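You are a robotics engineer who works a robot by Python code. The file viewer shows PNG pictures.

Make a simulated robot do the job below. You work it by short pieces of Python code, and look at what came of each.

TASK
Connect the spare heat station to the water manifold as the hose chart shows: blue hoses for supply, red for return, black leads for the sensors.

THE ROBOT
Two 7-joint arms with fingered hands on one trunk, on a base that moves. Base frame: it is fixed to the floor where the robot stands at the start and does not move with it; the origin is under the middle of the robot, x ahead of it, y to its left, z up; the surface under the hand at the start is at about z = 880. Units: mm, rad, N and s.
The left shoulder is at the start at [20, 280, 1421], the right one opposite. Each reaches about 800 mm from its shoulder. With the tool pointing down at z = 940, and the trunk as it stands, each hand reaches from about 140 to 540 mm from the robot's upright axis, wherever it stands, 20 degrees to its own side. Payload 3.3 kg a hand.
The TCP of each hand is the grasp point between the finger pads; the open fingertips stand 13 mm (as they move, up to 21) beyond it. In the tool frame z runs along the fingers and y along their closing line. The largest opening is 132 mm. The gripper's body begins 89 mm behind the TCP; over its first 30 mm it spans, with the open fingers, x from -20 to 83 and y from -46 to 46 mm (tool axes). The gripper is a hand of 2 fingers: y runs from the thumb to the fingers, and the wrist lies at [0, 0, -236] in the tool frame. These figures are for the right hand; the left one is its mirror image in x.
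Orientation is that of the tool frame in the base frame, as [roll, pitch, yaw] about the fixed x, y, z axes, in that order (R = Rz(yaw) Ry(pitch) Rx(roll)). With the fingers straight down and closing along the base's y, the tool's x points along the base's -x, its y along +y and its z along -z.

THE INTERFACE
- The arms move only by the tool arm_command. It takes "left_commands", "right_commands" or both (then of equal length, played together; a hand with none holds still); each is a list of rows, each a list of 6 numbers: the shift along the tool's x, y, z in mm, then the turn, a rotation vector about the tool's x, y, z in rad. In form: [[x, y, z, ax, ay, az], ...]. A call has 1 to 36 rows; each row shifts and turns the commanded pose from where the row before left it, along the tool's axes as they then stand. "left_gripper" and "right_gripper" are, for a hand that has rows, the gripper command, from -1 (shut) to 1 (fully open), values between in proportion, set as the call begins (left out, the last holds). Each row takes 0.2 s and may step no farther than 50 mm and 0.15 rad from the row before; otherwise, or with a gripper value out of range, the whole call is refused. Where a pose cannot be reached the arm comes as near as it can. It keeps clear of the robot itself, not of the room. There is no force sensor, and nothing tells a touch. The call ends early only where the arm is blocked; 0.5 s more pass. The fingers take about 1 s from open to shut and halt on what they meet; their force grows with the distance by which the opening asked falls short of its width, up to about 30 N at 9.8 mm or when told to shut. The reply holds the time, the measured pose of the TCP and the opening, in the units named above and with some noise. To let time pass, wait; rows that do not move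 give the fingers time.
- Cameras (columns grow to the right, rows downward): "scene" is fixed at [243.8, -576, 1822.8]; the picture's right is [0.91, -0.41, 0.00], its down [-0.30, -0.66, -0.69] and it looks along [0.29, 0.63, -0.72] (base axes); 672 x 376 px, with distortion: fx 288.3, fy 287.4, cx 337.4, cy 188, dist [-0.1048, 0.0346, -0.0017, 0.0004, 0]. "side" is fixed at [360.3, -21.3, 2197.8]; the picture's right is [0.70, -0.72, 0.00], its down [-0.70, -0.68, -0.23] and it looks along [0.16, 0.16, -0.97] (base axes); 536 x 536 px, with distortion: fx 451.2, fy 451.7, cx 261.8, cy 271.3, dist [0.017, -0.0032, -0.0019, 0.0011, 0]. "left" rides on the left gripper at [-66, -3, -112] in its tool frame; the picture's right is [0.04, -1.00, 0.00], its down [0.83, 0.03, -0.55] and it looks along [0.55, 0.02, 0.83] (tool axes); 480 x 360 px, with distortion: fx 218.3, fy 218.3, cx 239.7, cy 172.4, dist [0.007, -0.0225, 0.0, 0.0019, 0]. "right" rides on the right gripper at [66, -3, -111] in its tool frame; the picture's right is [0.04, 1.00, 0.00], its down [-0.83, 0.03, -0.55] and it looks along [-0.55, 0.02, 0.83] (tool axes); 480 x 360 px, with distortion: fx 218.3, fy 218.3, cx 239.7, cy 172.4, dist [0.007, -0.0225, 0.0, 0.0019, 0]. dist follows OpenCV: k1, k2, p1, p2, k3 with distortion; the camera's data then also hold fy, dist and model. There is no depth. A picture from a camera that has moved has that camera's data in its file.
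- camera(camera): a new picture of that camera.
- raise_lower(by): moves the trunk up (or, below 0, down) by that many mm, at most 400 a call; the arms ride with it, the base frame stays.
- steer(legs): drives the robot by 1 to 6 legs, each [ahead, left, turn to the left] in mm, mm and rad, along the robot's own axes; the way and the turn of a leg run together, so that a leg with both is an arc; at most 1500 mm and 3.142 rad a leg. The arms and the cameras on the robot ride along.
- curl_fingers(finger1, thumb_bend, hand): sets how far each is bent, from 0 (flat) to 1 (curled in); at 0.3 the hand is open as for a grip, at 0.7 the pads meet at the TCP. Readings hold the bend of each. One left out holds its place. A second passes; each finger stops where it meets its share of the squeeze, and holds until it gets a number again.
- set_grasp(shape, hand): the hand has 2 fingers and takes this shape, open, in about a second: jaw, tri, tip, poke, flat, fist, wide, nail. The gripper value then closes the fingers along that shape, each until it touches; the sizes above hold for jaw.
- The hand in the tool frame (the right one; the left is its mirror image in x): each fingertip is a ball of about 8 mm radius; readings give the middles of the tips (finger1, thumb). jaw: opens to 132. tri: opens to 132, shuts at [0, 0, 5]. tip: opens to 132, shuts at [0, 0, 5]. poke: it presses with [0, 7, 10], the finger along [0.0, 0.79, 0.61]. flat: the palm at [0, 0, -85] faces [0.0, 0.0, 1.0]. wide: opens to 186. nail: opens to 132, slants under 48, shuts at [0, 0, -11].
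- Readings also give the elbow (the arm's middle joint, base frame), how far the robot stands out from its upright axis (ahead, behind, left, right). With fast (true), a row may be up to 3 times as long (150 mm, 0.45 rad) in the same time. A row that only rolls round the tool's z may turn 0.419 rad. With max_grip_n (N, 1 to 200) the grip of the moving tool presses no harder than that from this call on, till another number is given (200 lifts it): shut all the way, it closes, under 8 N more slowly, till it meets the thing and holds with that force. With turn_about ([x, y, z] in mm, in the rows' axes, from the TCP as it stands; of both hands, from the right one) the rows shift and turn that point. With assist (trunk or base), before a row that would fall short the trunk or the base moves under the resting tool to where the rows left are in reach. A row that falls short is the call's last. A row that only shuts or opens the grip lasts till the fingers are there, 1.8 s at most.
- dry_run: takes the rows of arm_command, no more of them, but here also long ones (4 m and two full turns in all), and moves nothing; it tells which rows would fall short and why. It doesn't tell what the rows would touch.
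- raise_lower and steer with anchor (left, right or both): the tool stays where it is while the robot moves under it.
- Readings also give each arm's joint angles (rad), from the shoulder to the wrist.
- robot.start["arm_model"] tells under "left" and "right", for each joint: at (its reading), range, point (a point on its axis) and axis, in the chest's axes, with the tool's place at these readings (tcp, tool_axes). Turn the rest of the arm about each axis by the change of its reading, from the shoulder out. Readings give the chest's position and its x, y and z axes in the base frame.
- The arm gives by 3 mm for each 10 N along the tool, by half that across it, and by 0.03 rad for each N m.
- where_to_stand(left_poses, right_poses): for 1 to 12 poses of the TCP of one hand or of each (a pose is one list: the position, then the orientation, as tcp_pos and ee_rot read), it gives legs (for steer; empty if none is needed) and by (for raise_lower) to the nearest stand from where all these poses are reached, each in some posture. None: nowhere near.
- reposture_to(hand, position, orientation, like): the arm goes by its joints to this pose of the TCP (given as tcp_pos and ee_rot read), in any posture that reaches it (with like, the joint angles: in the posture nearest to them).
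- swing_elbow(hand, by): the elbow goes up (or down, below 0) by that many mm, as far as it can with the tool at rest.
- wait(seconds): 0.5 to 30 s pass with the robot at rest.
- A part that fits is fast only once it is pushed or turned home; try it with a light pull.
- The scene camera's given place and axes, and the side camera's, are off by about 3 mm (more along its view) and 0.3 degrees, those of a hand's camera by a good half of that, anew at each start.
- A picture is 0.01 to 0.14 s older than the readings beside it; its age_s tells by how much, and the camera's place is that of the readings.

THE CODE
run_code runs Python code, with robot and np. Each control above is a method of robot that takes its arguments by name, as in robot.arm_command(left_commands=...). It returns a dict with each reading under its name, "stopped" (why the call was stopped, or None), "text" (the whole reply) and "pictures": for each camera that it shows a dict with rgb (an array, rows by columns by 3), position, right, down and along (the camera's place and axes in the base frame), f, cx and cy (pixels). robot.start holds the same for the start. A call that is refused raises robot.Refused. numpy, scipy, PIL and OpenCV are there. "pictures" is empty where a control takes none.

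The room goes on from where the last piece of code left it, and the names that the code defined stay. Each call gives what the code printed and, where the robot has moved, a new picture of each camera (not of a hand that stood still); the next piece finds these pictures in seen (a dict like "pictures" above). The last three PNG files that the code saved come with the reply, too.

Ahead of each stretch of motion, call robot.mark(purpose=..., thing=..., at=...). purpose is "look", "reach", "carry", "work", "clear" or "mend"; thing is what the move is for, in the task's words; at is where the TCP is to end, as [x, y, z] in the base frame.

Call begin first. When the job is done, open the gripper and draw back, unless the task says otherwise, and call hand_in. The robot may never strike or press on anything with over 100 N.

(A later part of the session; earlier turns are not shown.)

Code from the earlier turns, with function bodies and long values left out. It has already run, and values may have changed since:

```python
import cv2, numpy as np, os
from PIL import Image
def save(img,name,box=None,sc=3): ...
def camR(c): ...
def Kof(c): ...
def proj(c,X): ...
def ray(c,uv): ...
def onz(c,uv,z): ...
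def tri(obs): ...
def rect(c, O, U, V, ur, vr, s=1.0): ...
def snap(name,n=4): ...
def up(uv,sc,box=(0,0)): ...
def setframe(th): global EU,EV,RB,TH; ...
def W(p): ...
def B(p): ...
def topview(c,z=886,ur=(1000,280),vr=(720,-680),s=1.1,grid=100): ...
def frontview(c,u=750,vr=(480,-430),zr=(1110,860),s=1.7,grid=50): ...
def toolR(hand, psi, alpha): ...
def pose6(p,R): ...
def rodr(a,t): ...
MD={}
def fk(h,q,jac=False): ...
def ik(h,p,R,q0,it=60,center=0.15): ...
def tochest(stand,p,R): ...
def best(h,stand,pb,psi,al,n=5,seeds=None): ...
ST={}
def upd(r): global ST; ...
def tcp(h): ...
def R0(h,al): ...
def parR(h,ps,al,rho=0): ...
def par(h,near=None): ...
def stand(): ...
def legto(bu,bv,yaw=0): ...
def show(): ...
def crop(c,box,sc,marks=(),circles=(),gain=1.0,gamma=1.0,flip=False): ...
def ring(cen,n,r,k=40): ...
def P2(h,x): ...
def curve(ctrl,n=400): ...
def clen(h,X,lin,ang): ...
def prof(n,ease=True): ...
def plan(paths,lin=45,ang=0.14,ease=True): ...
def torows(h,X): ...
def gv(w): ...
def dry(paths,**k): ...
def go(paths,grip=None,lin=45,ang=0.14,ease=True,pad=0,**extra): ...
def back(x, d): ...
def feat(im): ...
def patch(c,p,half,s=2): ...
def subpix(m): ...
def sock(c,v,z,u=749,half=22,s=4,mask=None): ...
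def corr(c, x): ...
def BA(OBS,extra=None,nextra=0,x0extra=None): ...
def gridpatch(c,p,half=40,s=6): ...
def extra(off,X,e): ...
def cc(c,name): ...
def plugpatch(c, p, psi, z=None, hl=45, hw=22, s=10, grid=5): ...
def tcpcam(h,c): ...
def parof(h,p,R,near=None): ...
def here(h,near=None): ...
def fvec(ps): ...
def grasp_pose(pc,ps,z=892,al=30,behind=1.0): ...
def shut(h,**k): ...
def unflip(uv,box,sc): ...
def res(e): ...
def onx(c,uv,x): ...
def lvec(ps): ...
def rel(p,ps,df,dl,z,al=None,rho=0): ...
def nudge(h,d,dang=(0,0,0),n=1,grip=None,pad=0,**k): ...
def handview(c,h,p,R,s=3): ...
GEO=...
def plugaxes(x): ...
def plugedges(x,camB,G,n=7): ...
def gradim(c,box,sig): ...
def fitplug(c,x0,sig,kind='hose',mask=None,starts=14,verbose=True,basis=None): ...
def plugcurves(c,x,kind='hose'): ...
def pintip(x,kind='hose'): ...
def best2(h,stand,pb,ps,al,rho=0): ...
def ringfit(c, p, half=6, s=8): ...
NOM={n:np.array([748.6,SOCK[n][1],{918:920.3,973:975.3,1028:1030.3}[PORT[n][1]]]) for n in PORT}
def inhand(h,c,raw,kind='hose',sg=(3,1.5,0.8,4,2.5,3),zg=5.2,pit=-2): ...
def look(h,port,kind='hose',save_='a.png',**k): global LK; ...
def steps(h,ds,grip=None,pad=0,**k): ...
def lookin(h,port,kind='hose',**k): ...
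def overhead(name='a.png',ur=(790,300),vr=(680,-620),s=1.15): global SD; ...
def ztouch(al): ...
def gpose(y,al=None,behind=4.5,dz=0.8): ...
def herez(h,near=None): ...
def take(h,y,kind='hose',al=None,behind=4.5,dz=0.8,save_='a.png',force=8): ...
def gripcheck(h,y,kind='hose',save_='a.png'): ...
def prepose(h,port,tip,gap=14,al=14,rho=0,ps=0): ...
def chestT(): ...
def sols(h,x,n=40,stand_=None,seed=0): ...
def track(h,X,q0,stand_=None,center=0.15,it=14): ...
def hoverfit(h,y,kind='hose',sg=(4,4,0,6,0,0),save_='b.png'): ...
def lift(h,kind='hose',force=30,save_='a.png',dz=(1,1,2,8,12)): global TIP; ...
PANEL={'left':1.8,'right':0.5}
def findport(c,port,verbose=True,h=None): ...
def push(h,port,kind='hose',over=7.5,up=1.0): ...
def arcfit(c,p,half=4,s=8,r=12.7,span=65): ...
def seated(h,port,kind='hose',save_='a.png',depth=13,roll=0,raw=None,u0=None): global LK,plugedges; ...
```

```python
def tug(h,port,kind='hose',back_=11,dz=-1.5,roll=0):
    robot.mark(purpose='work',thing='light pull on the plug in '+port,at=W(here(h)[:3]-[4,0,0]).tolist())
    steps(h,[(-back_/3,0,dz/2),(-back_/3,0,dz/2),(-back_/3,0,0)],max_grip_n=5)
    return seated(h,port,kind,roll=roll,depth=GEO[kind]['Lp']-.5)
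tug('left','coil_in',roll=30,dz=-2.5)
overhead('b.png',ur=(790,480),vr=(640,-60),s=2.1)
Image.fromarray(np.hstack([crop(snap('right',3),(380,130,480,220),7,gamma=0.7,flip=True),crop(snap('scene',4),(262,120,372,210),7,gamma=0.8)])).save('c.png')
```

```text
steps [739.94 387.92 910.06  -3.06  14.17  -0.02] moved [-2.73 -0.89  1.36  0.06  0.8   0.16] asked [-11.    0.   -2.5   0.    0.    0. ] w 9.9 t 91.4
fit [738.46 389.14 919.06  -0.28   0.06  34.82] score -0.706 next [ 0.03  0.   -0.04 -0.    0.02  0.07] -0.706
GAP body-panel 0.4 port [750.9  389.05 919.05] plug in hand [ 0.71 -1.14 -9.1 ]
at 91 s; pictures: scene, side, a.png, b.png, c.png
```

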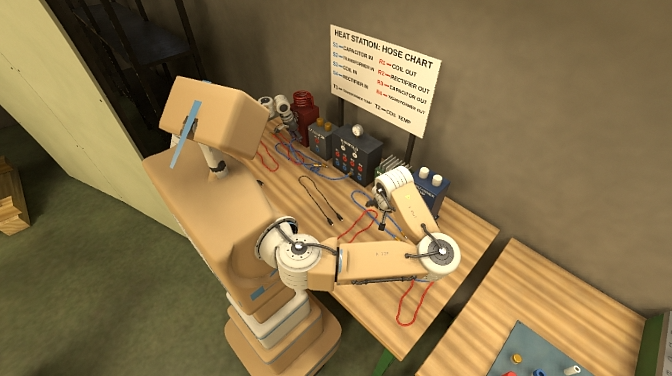

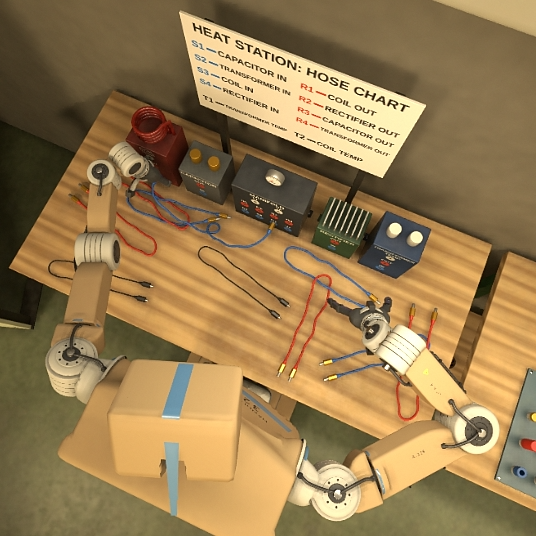

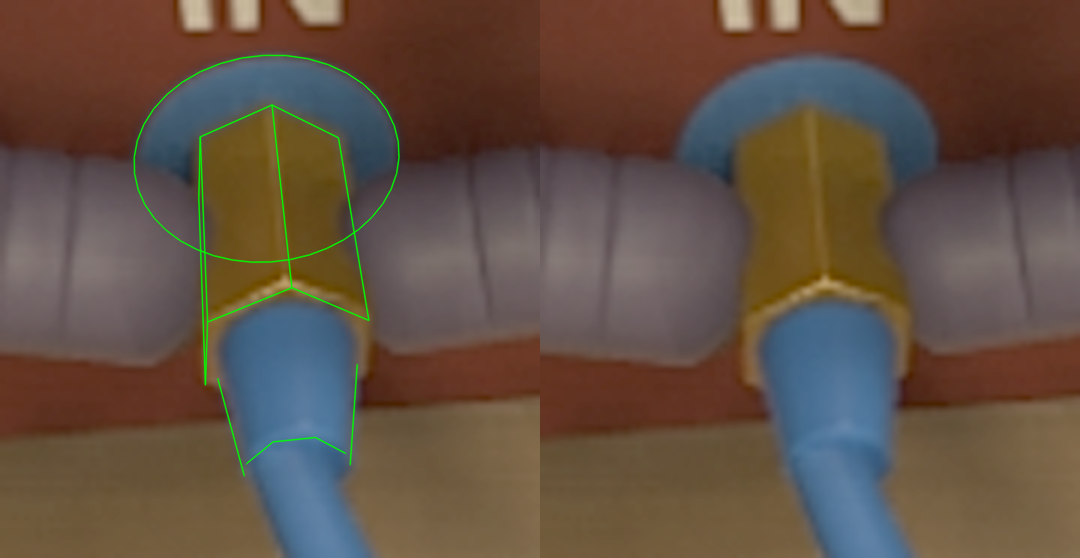

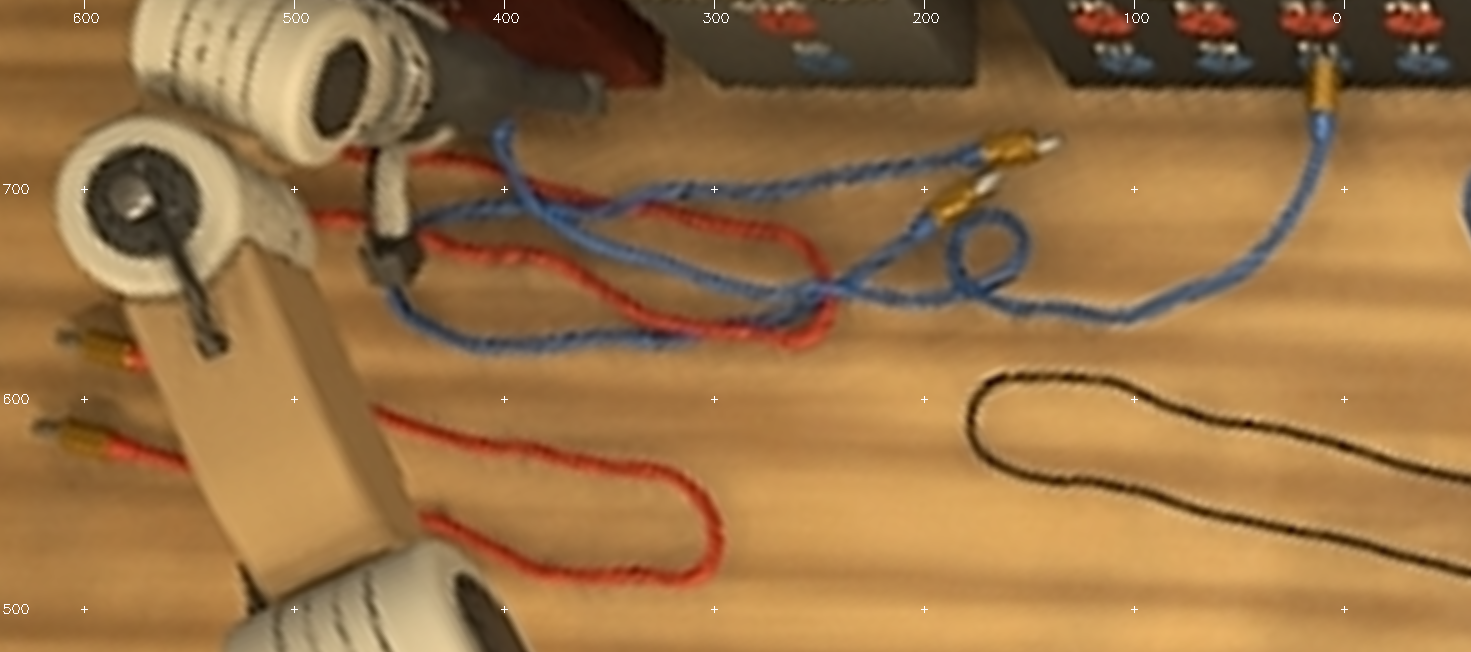

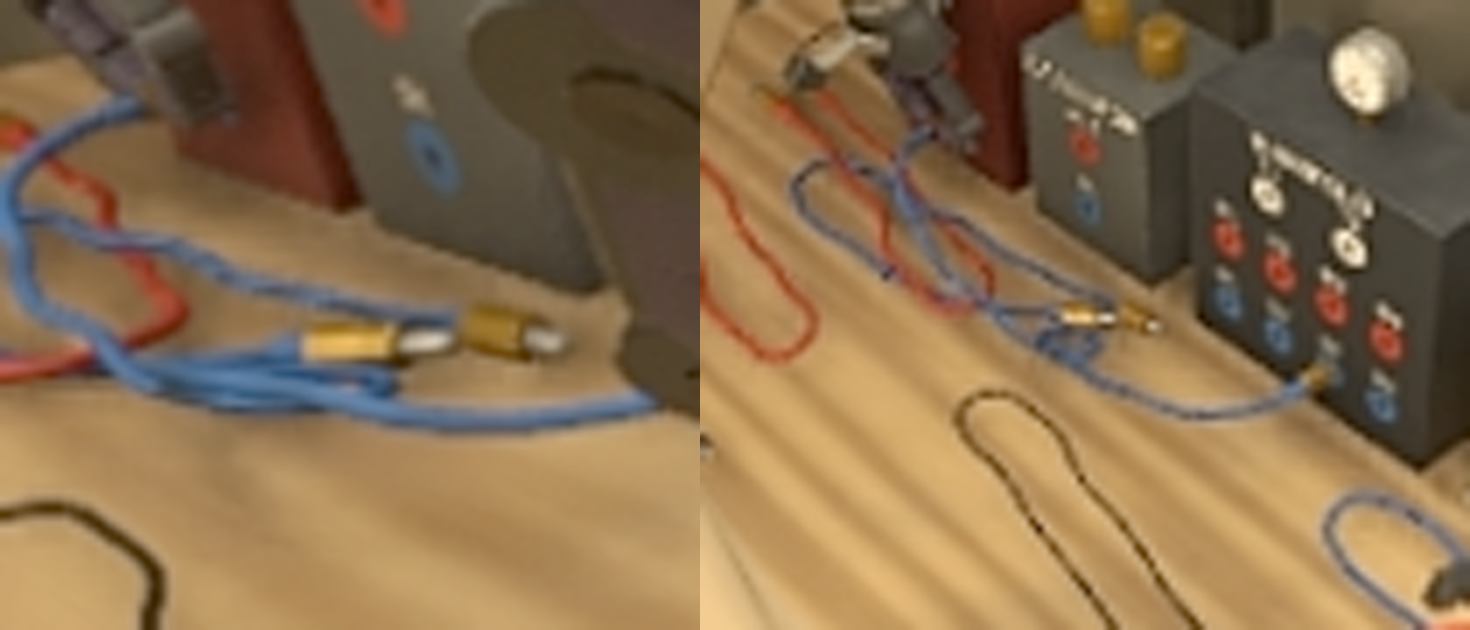

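```python
def release(h,port,w=26):
    x0=here(h)
    robot.mark(purpose='clear',thing='plug in '+port,at=W(x0[:3]+[-12,0,45]).tolist())
    upd(robot.arm_command(**{h+'_commands':[[0.]*6],h+'_gripper':gv(w)}))
    return here(h)
x0=here('left')
hv=[662,128,955,-8,8,0]
path=[x0,x0+[-4,0,25,0,0,0],[700,350,990,-3,12],[660,180,990,-8,8],hv]
r=dry({'left':path})
if 'short' not in r['text']:
    release('left','COIL IN')
    robot.mark(purpose='reach',thing='ring in the blue hose, to free the next plugs',at=W([670,125,898]).tolist())
    go({'left':path})
    c=cc(snap('left',4),'left')
    Image.fromarray(topview(c,885,(770,590),(300,0),4.5,grid=20)).save('a.png')
    Image.fromarray(crop(c,(200,20,480,220),5,gamma=0.7,flip=True)).save('b.png')
```

```text
9 rows: left hand would fall short: row 4, 5, 6 (row 4: joint 6 at its end (1 is at the shoulder); short by 16.0 mm and 0.017 rad; another posture of the arm reaches the last pose; with assist the robot looks for a place from which the rows are in reach)
left fingertips at the last pose, as now bent (base frame): [[576.0, 335.0, 967.0], [570.0, 360.0, 967.0]]
at 91 s; pictures: scene, side
```

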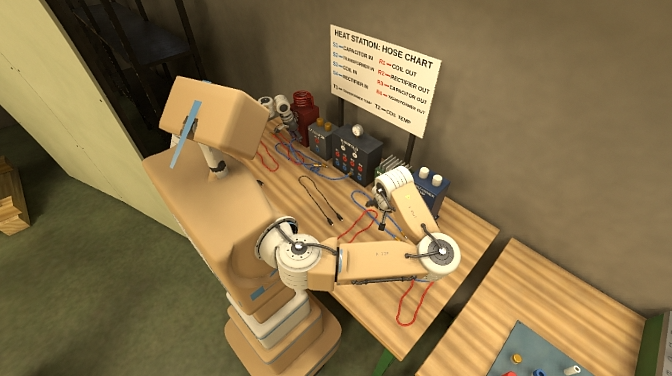

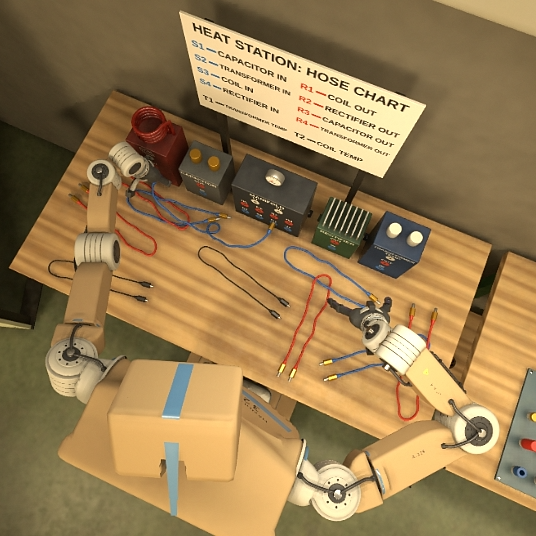

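```python
x0=release('left','COIL IN')
upd(robot.raise_lower(by=55))
x0=here('left');print(x0,ST['left_joint angles'])
hv=[662,128,950,-8,12,0]
path=[x0,[700,340,962,-3,15],[665,180,960,-8,14],hv]
r=dry({'left':path})
if 'short' not in r['text']:
    robot.mark(purpose='reach',thing='ring in the blue hose, to free the next plugs',at=W([670,125,898]).tolist())
    go({'left':path})
    c=cc(snap('left',4),'left')
    Image.fromarray(topview(c,885,(770,590),(300,0),4.5,grid=20)).save('a.png')
    Image.fromarray(crop(c,(200,20,480,220),5,gamma=0.7,flip=True)).save('b.png')
```

```text
[739.06 388.92 963.99  -3.15  13.93  -0.15] [1.169, 0.459, -0.052, 0.344, -0.927, -1.152, -1.089]
8 rows: every row is in reach
left fingertips at the last pose, as now bent (base frame): [[579.0, 325.0, 961.0], [569.0, 367.0, 961.0]]
left 8 rows -> [662.2  127.07 950.6   -7.92  11.92   0.15] err [ 0.2  -0.93  0.6   0.08 -0.08  0.15] w 24.4 q [ 0.67 -0.23  0.3   1.32 -1.16 -1.9  -0.75]
at 96 s; pictures: scene, right, left, side, a.png, b.png
```

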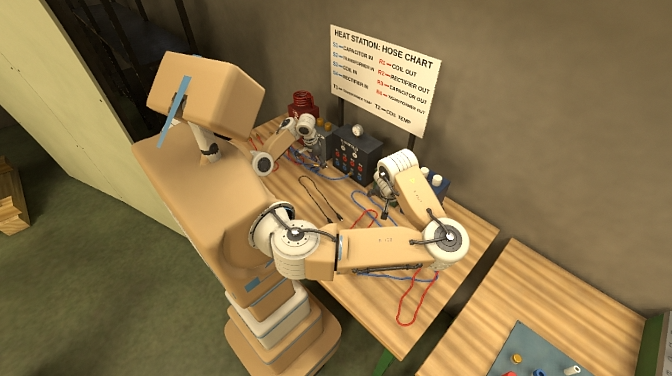

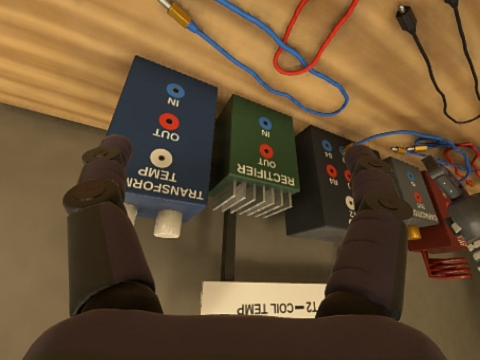

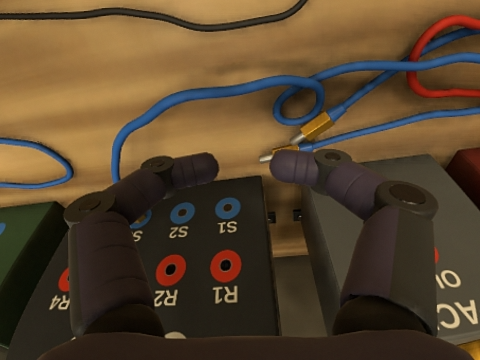

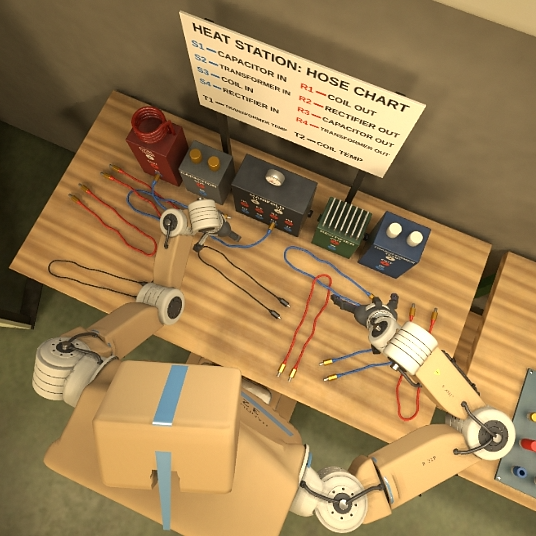

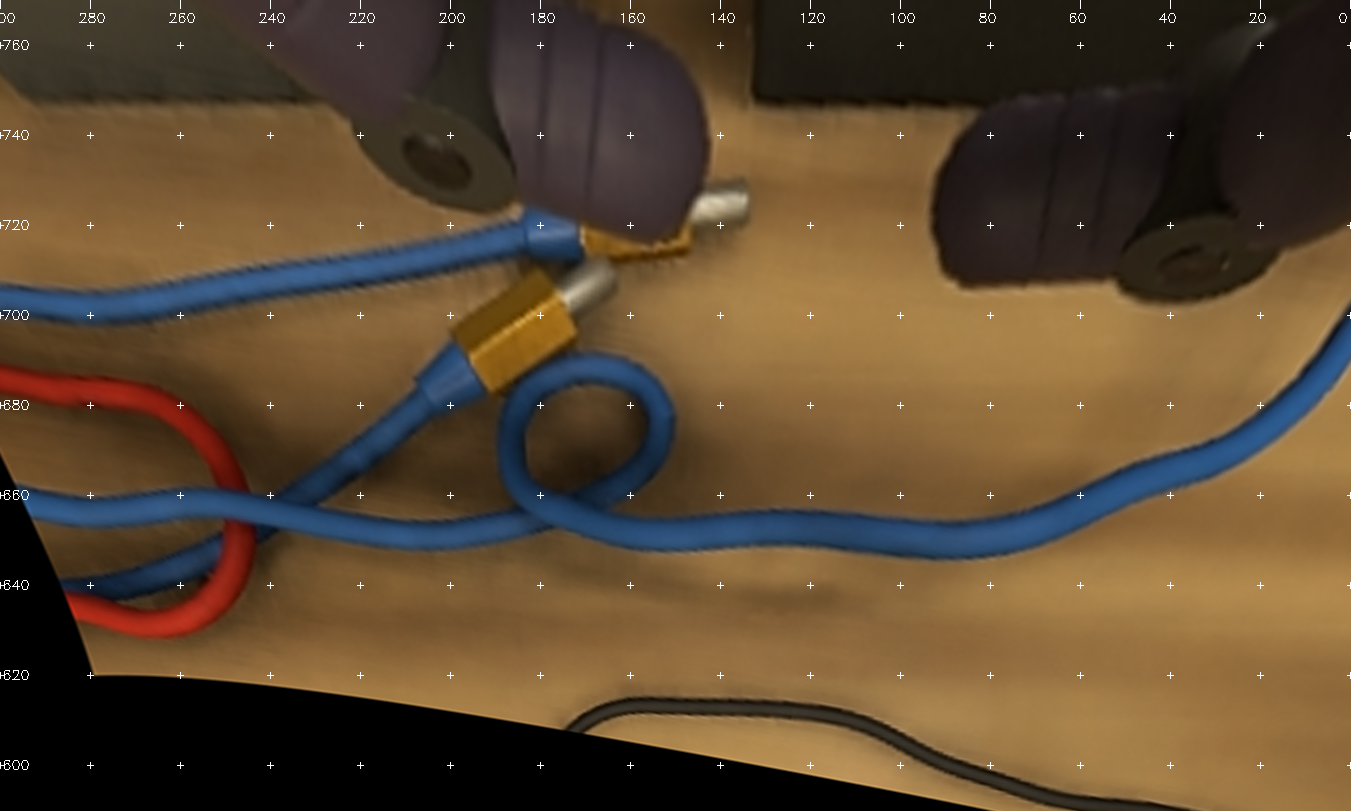

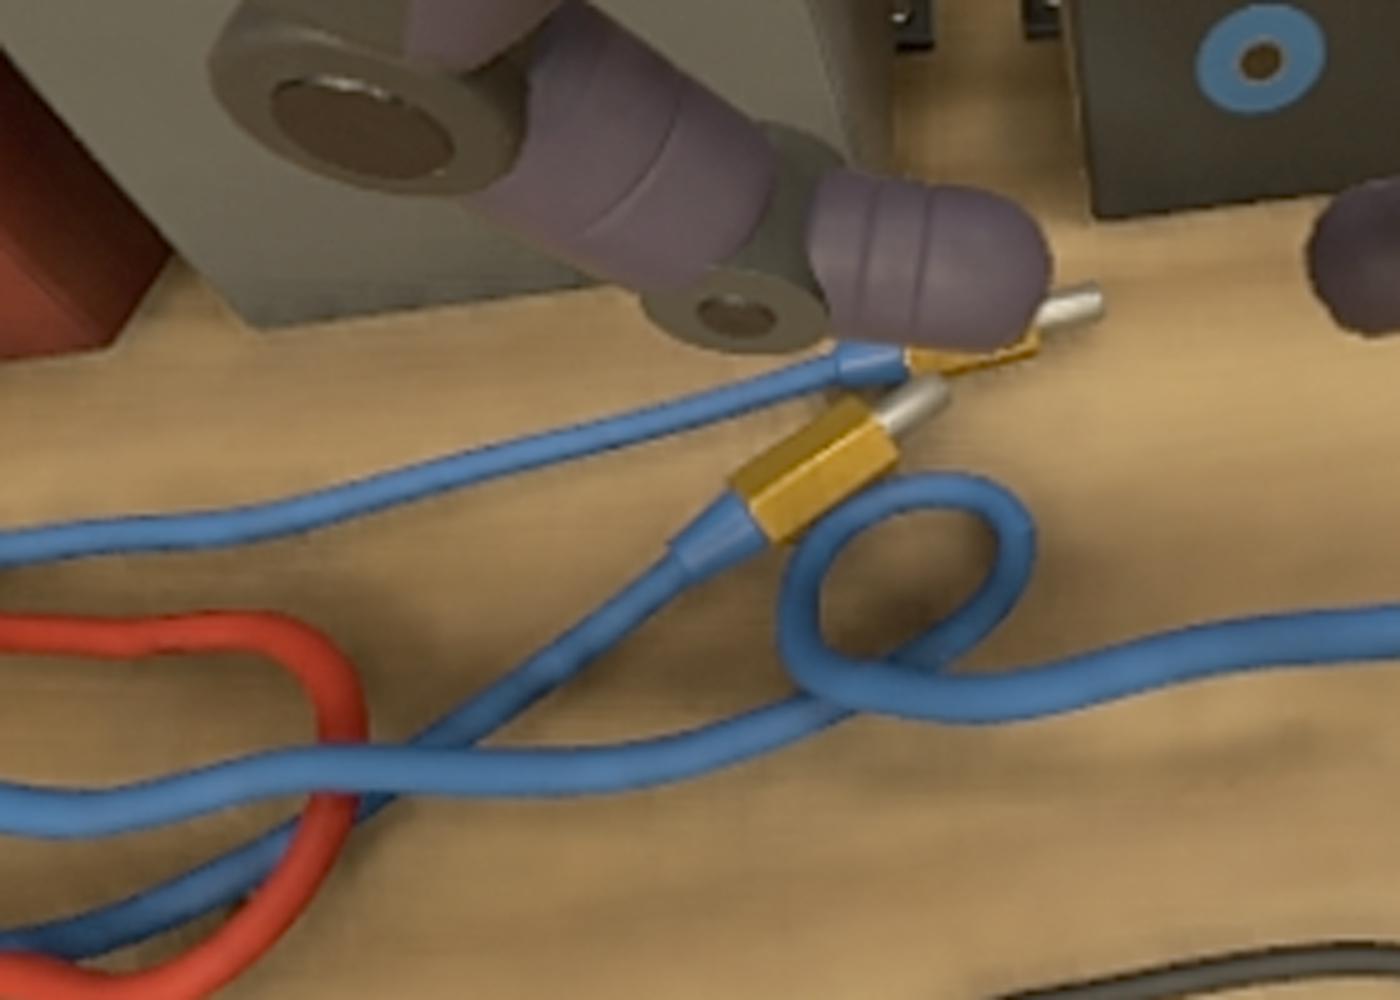

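```python
def tippose(h,tip,t,ps,al,rho=0):
    R=RB.T@parR(h,ps,al,rho);return np.r_[np.array(tip,float)-R@np.array(t,float),ps,al,rho]
TH90=[0,-53,6]
a0=tippose('left',[673,169.5,925],TH90,10,14,-7);a1=tippose('left',[673,169.5,891.5],TH90,10,14,-7);a2=tippose('left',[622,166,891.5],TH90,10,14,-7)
x0=here('left')
r=dry({'left':[x0,a0,a1,a1,a2]})
b1=tippose('left',[700,206,891.5],TH90,-58,10);b2=gpose([672,168,887,-75],10,dz=2)
r=dry({'left':[x0,a0,a2+[0,0,40,0,0,0],b1+[0,0,40,0,0,0],b1,b1,b2]})
print(ST['left_elbow'])
```

```text
5 rows: every row is in reach
left fingertips at the last pose, as now bent (base frame): [[557.0, 305.0, 918.0], [535.0, 341.0, 913.0]]
15 rows: every row is in reach
left fingertips at the last pose, as now bent (base frame): [[550.0, 378.0, 891.0], [585.0, 403.0, 891.0]]
[305.8, 275.7, 1112.7]
at 96 s; pictures: scene, side
```

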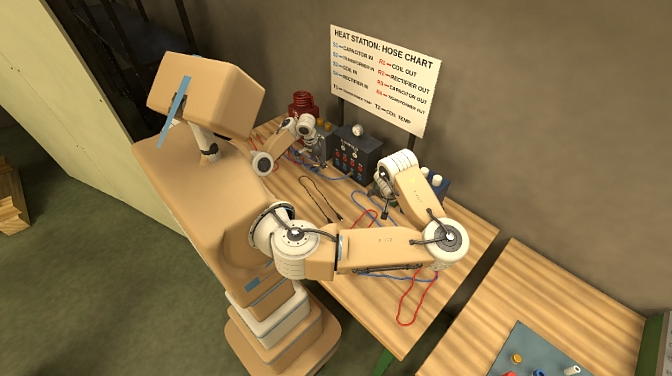

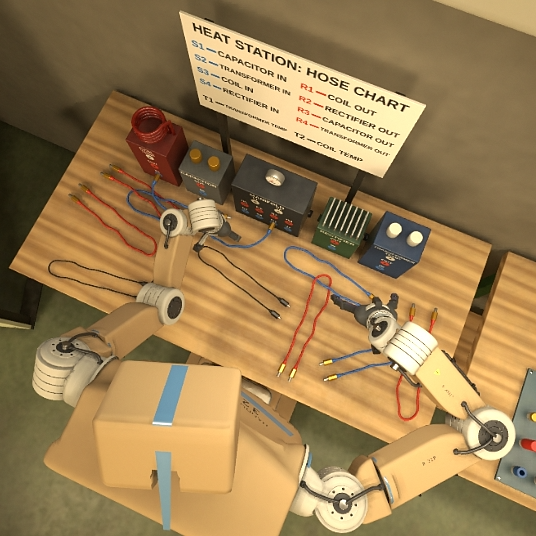

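```python
robot.mark(purpose='mend',thing='ring in the blue hose, to free the next plugs',at=W(a2[:3]).tolist())
go({'left':[here('left'),a0+[0,0,12,0,0,0],a0,a1]},grip={'left':gv(90)},lin=18)
print(ST['left_fingertips'])
c=cc(snap('left',3),'left')
Image.fromarray(crop(c,(230,60,450,230),5,gamma=0.7,flip=True)).save('a.png')
```

```text
left 6 rows -> [678.21 118.44 903.4   10.    14.26  -6.92] err [-2.37  0.3  -0.34  0.    0.26  0.08] w 89.0 q [ 0.6  -0.06  0.02  1.23 -0.94 -1.55 -0.43]
[[-0.3, 52.7, 4.7], [0.0, -52.2, 5.4]]
at 98 s; pictures: scene, left, side, a.png
```

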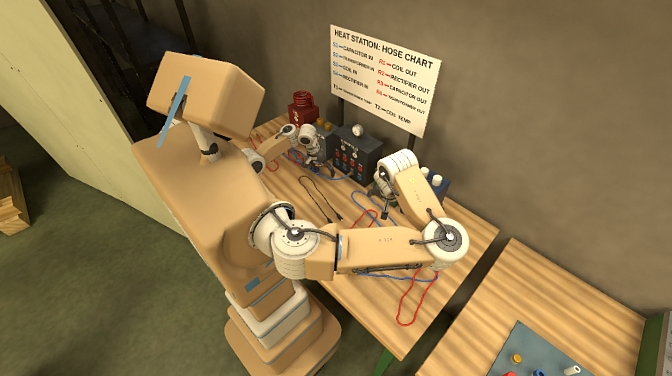

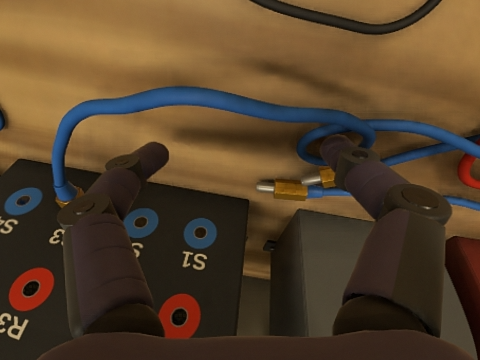

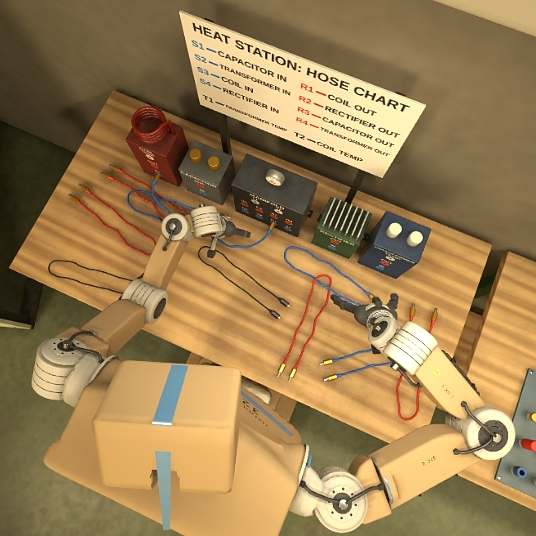

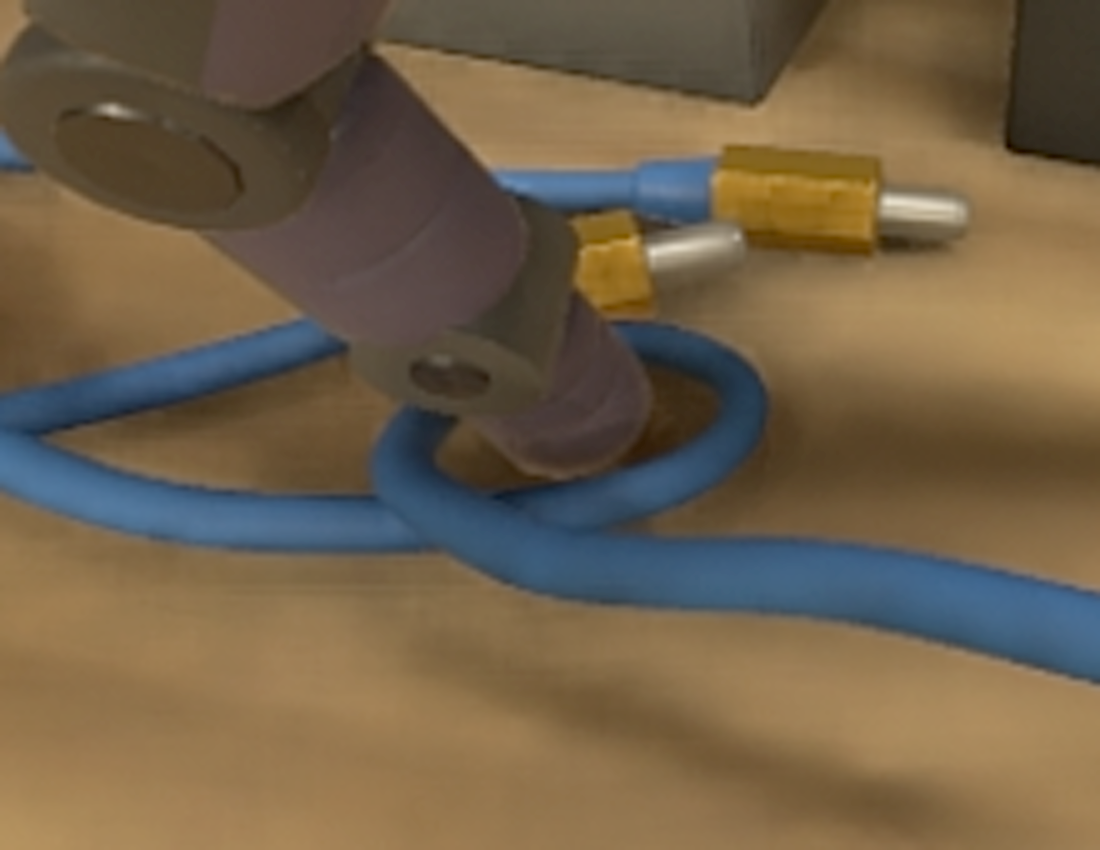

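```python
steps('left',[(-8,0,0),(-12,-1,0),(-12,-1,0),(-12,-1,0),(-6,0,0),(4,0,3),(2,0,15),(4,4,22)])
c=cc(snap('left',4),'left')
Image.fromarray(topview(c,885,(760,570),(320,40),4.5,grid=20)).save('a.png')
```

```text
steps [639.42 120.34 945.67  10.01  14.4   -7.11] moved [-38.46   1.02  42.69  -0.07   0.22  -0.13] asked [-40.   1.  40.   0.   0.   0.] w 89.9 t 101.1
at 101 s; pictures: scene, left, side, a.png
```

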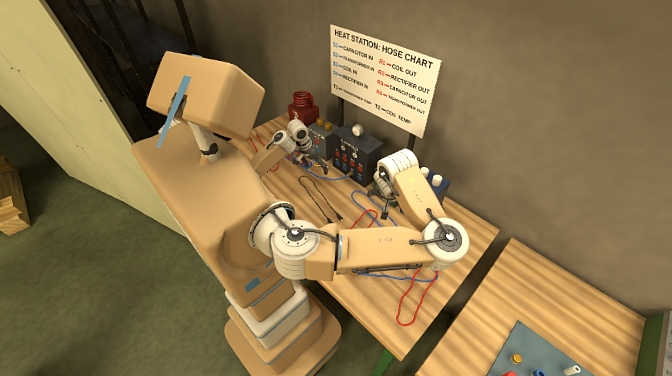

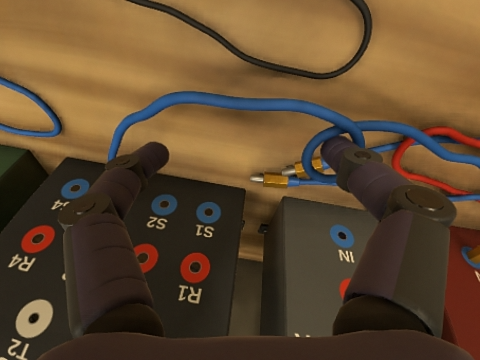

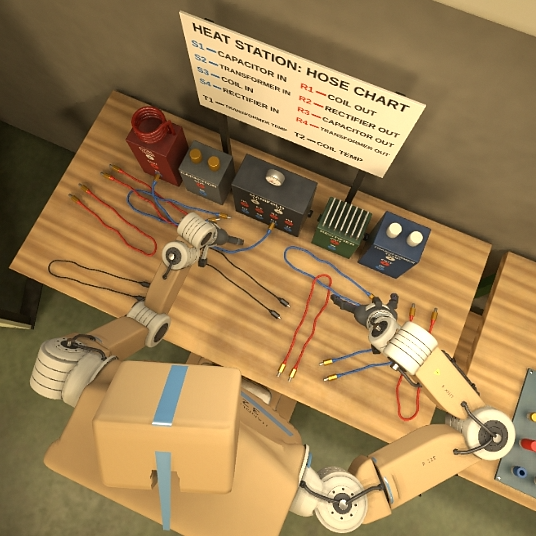

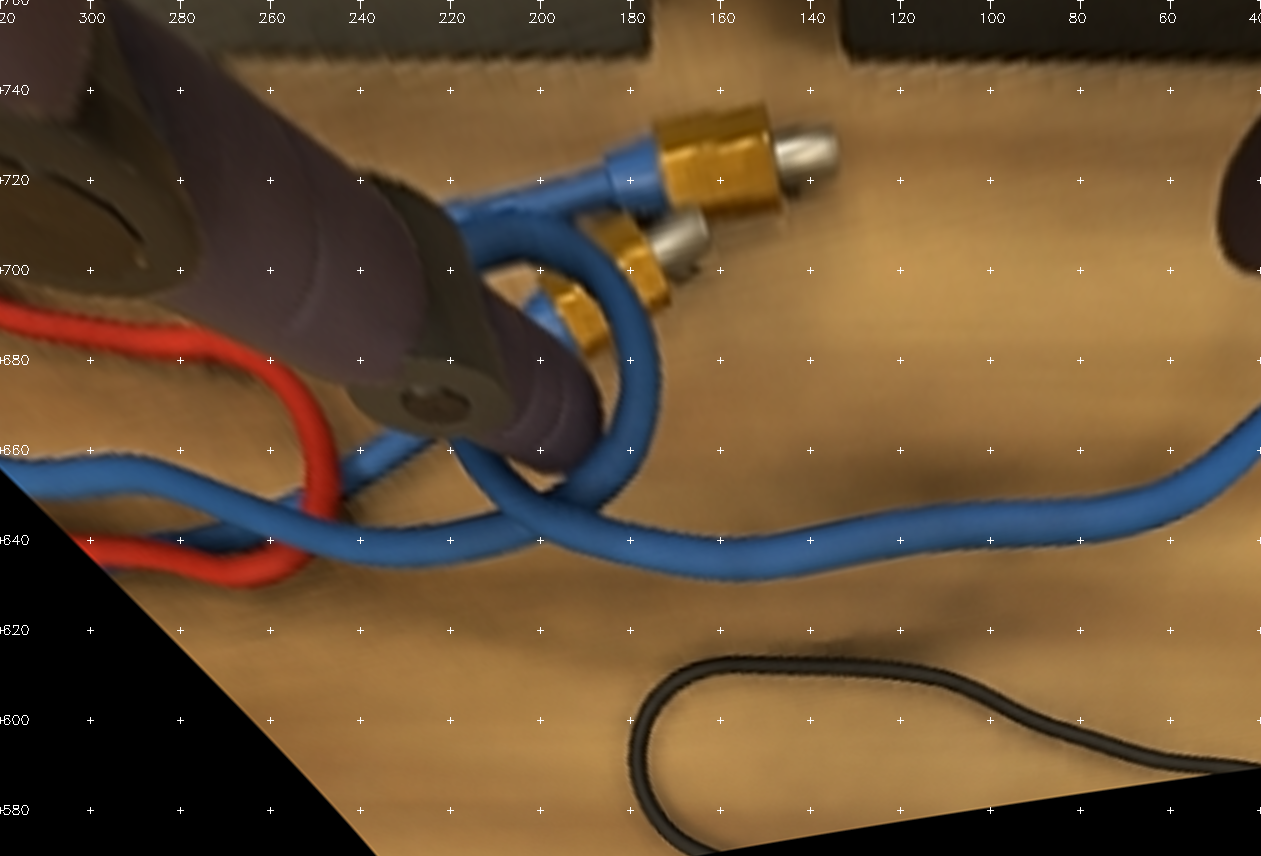

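```python
x0=here('left');p,R=P2('left',x0);t0=B(p+R@np.array(TH90));print(t0)
tp=lambda t,ps,al=14,rho=-7:tippose('left',t,TH90,ps,al,rho)
path=[x0,tp([636,150,930],-15),tp([648,105,915],-45),tp([664,84,894],-52),tp([670,84,894],-52)]
path2=[path[-1],tp([671,84,915],-52),tp([675,100,950],-52),tp([690,170,945],-55,12,-4)]
r=dry({'left':path+path2[1:]},lin=20)
if 'short' not in r['text']:
    go({'left':path},lin=20)
    c=cc(snap('left',3),'left');Image.fromarray(crop(c,(180,40,480,240),4,gamma=0.7,flip=True)).save('a.png')
```

```text
[631.87 171.68 933.34]
16 rows: left hand would fall short: row 8, 9, 13, 14, 15, 16 (row 8: the arm would meet the robot's body; short by 8.0 mm and 0.07 rad; another posture of the arm reaches the last pose; with assist the robot looks for a place from which the rows are in reach)
left fingertips at the last pose, as now bent (base frame): [[528.0, 308.0, 953.0], [588.0, 395.0, 946.0]]
at 101 s; pictures: scene, side
```

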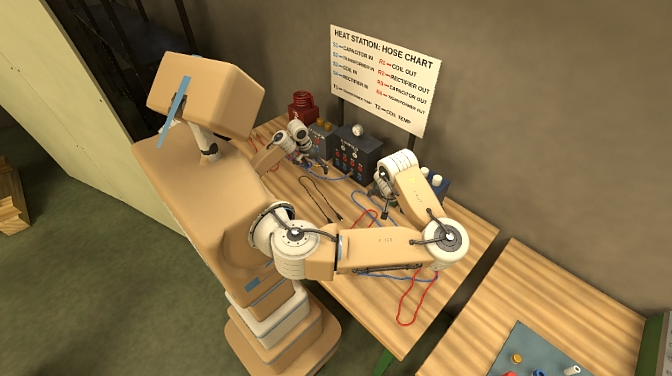

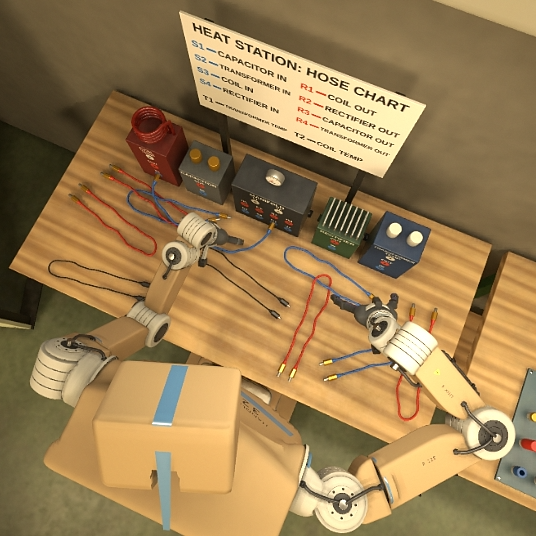

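```python
upd(robot.swing_elbow(hand='left',by=190));print(ST['left_elbow'],ST['left_joint angles'],here('left'))
path[0]=here('left')
r=dry({'left':path+path2[1:]},lin=20)
if 'short' not in r['text']:
    go({'left':path},lin=20)
    c=cc(snap('left',3),'left');Image.fromarray(crop(c,(180,40,480,240),4,gamma=0.7,flip=True)).save('a.png')
```

```text
[283.2, 336.6, 1101.8] [0.663, 0.105, -0.771, 1.457, 1.452, -1.965, -2.084] [640.22 120.9  944.84  10.03  14.53  -7.  ]
16 rows: left hand would fall short: row 9, 14 (row 9: the arm would meet the robot's body; short by 15.0 mm and 0.052 rad; another posture of the arm reaches the last pose; with assist the robot looks for a place from which the rows are in reach)
left fingertips at the last pose, as now bent (base frame): [[527.0, 307.0, 954.0], [588.0, 394.0, 946.0]]
at 103 s; pictures: scene, side
```

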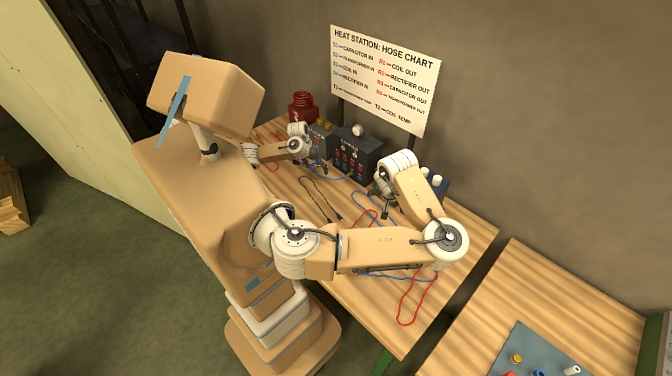

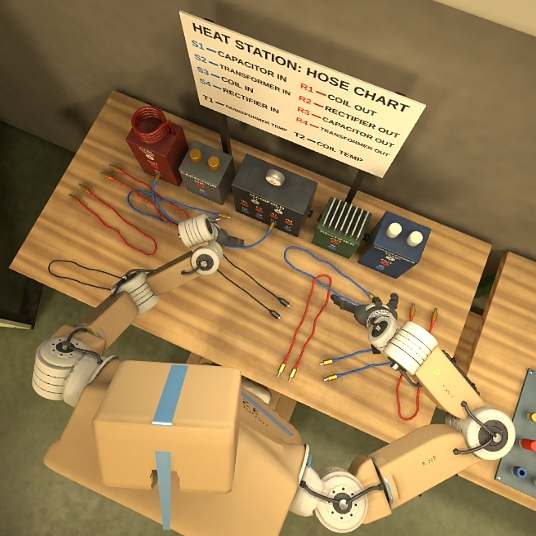

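```python
x0=here('left')
for ps,al_,rho in[(-25,14,-10),(-25,20,-10),(-15,20,-12),(-35,20,-7)]:
    path=[x0,tp([636,150,930],ps*.3+5,al_,rho),tp([648,108,915],ps*.85,al_,rho),tp([664,88,894],ps,al_,rho),tp([670,88,894],ps,al_,rho)]
    path2=[path[-1],tp([671,88,915],ps,al_,rho),tp([668,95,960],ps,al_,rho)]
    r=robot.dry_run(left_commands=torows('left',plan({'left':path},lin=20)['left'])+torows('left',plan({'left':path2},lin=20)['left']));print(ps,al_,rho,r['text'][:150])
c=cc(snap('left',3),'left');Image.fromarray(crop(c,(240,80,480,240),4,gamma=0.7,flip=True)).save('a.png')
```

```text
-25 14 -10 left hand would fall short: row 5, 6, 7 (row 5: the arm would meet the robot's body; short by 6.0 mm and 0.035 rad; another posture of the arm reaches
-25 20 -10 left hand would fall short: row 5, 6, 7 (row 5: the arm would meet the robot's body; short by 10.0 mm and 0.052 rad; another posture of the arm reache
-15 20 -12 left hand would fall short: row 5, 6, 7 (row 5: the arm would meet the robot's body; short by 18.0 mm and 0.052 rad; another posture of the arm reache
-35 20 -7 left hand would fall short: row 6, 7, 8 (row 6: the arm would meet the robot's body; short by 8.0 mm and 0.07 rad; another posture of the arm reaches
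at 103 s; pictures: scene, side, a.png
```

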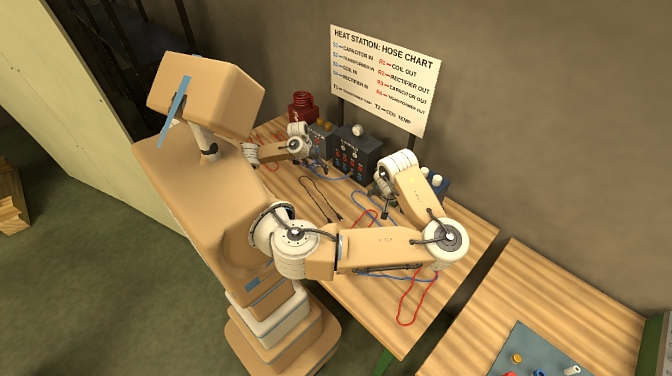

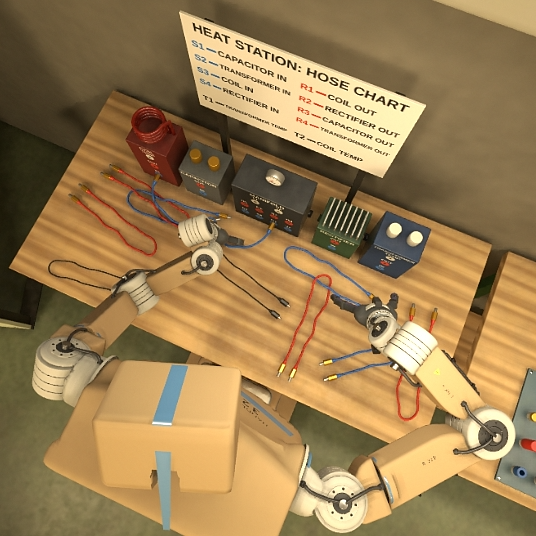

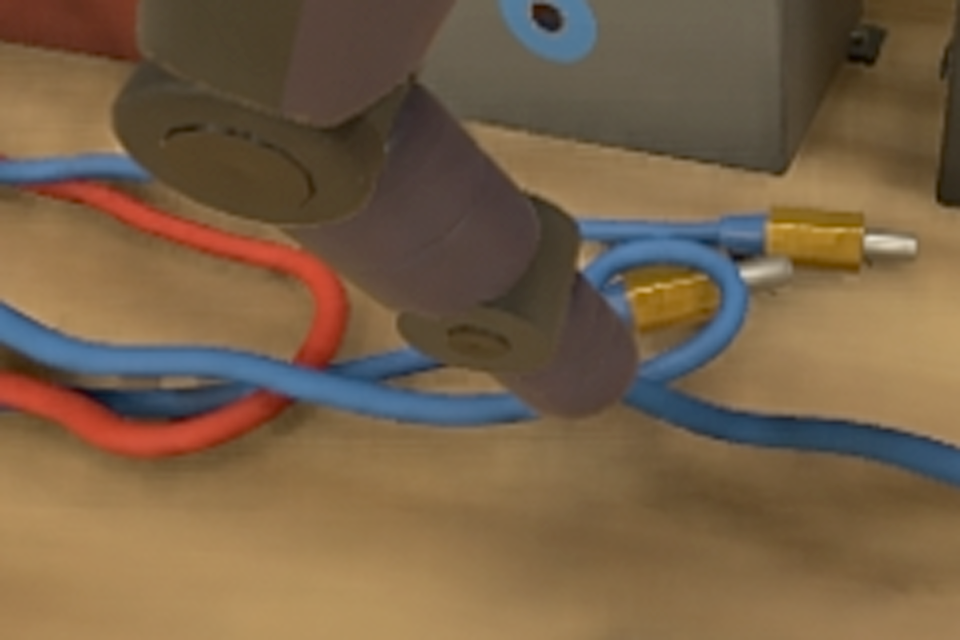

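```python
def manifold(h,x,q0,sgn,stand_=None,n=120):
    p,R=P2(h,x)
    if stand_ is None: cp,cR=chestT();p,R=cR.T@(p-cp),cR.T@R
    else: p,R=tochest(stand_,p,R)
    q,e,mg=ik(h,p,R,q0,40,0);lo,hi=MD[h]['rng'].T;prev=None;out=[q.copy()]
    if e>3: return None
    for i in range(n):
        J=fk(h,q,True)[2].copy();J[:3]/=300;v=np.linalg.svd(J)[2][-1]
        v*=np.sign(v[4]*sgn) if prev is None else np.sign(v@prev);prev=v
        q2=q+0.08*v
        if (q2<lo).any() or (q2>hi).any(): break
        q,e,mg=ik(h,p,R,q2,4,0);out.append(q.copy())
    return np.array(out)
qn=np.array(ST['left_joint angles'])
for x in([640,120,945,10,14,-7],[640,150,960,-30,30,0],[660,150,960,-50,20,0],[640,150,980,-50,35,0],[680,180,970,-55,12,0],[660,150,960,-55,12,-15]):
    X_=curve([here('left'),x],8);q=track('left',X_,qn,center=0)[-1][2]
    m=manifold('left',x,q,-1);print(x,None if m is None else (len(m),m[-1].round(2),'min j5',m[:,4].min().round(2)))
qt=sols('left',[640,150,985,-50,12,0],20);print(qt)
cp,cR=chestT()
q1=[q for mg,q in qt if q[2]<-1.3][0]
for s in np.linspace(0,1,9):
    p,R,pts=fk('left',qn+(q1-qn)*s);print(B(cp+cR@p),B(cR@R[:,2]),B(cp+cR@pts[5]))
overhead(ur=(790,540),vr=(440,-40),s=2.5)
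```

```text
[640, 120, 945, 10, 14, -7] (48, array([ 0.63, -0.34,  0.51,  1.41, -1.46, -1.96, -0.31]), 'min j5', np.float64(-1.46))
[640, 150, 960, -30, 30, 0] (29, array([ 0.4 , -0.4 ,  0.54,  1.81, -0.66, -1.71, -1.96]), 'min j5', np.float64(-0.66))
[660, 150, 960, -50, 20, 0] (35, array([ 0.81, -0.32,  0.9 ,  1.27, -1.42, -2.  , -1.66]), 'min j5', np.float64(-1.42))
[640, 150, 980, -50, 35, 0] (3, array([ 0.5 , -0.39,  0.54,  1.78,  0.08, -1.87, -2.94]), 'min j5', np.float64(0.08))
[680, 180, 970, -55, 12, 0] (35, array([ 0.95, -0.1 ,  0.7 ,  0.88, -1.45, -1.97, -1.51]), 'min j5', np.float64(-1.45))
[660, 150, 960, -55, 12, -15] (47, array([ 1.28,  0.16,  0.02,  0.05, -1.31, -1.22, -1.4 ]), 'min j5', np.float64(-1.34))
[(np.float64(0.30129865378113774), array([ 1.6 ,  0.53, -1.78,  1.43, -1.16,  0.05,  0.04]))]
[635.47 118.62 945.8 ] [ 0.27 -0.07 -0.96] [ 571.63  135.07 1172.85]
[ 713.39  158.26 1007.91] [ 0.52  0.21 -0.83] [ 591.24  107.62 1203.9 ]
[ 783.96  149.4  1088.8 ] [ 0.77  0.29 -0.57] [ 601.56   81.14 1222.84]
[ 827.19   96.95 1152.77] [ 0.94  0.15 -0.32] [ 606.03   62.32 1228.82]
[ 836.78   29.32 1171.08] [ 0.97 -0.12 -0.23] [ 608.11   56.72 1224.48]
[ 817.35  -15.64 1137.92] [ 0.88 -0.35 -0.33] [ 609.97   67.58 1215.13]
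[ 776.16   -9.54 1073.27] [ 0.69 -0.44 -0.57] [ 611.84   95.18 1207.16]
[ 716.86   52.6  1011.8 ] [ 0.44 -0.36 -0.82] [ 612.15  136.85 1206.31]
[640.06 150.02 984.94] [ 0.13 -0.16 -0.98] [ 608.42  187.58 1216.19]
at 103 s; pictures: a.png
```

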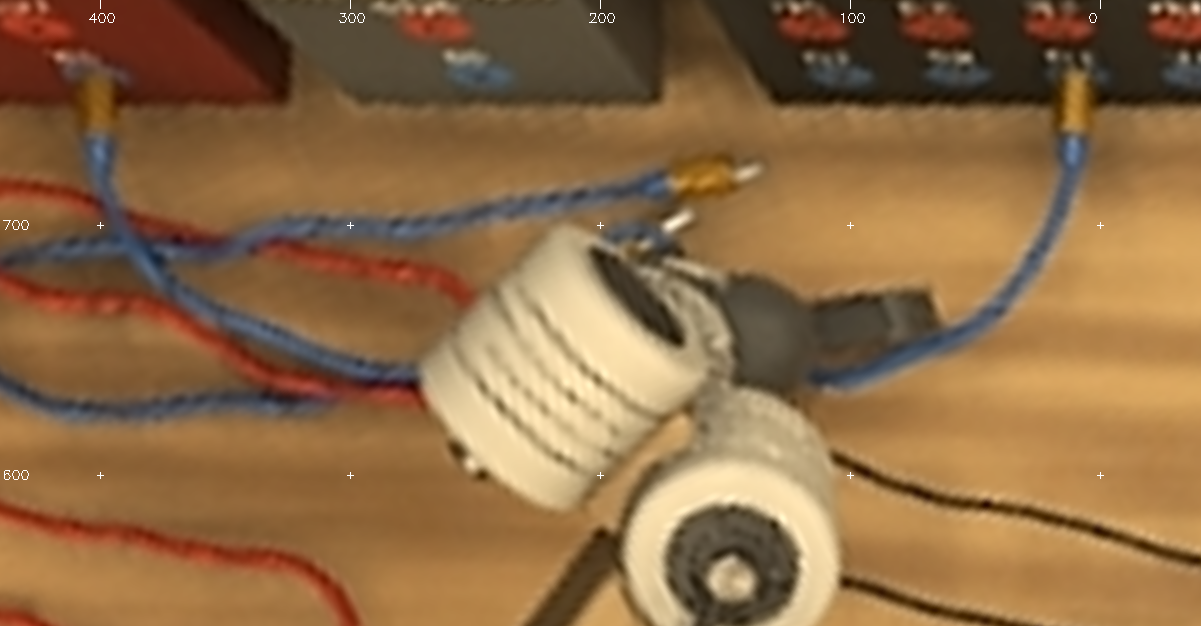

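```python
cA=cc(snap('left',3),'left')
robot.mark(purpose='mend',thing='ring in the blue hose, to free the next plugs',at=W([650,60,903]).tolist())
upd(robot.steer(legs=[legto(163,-150)]));show()
cB=cc(snap('left',3),'left')
overhead('a.png',ur=(770,570),vr=(340,-20),s=3.5)
Image.fromarray(np.hstack([crop(cB,(300,100,480,220),4,gamma=0.7,flip=True),crop(cc(snap('scene',4),'scene'),(290,145,350,205),8,gamma=0.8)])).save('b.png')
```

```text
t 104.5 stand [ 159.22 -150.38   -0.33] chest [208.0, -86.0, 1321.4]
left [635.45  35.06 943.9    9.73  14.38  -7.03] w 90.2 q [ 0.67  0.1  -0.77  1.45  1.45 -1.97 -2.08] tips [[-0.3, 52.7, 4.7], [-0.3, -53.5, 5.4]]
right [ 599.99 -381.64 1092.4    24.61   30.08   -0.02] w 132.1 q [ 1.51  0.83 -1.26  2.13 -1.46 -0.3   0.81] tips [[-0.3, 73.7, 4.9], [0.1, -73.9, 4.9]]
at 105 s; pictures: scene, right, left, side, a.png, b.png
```

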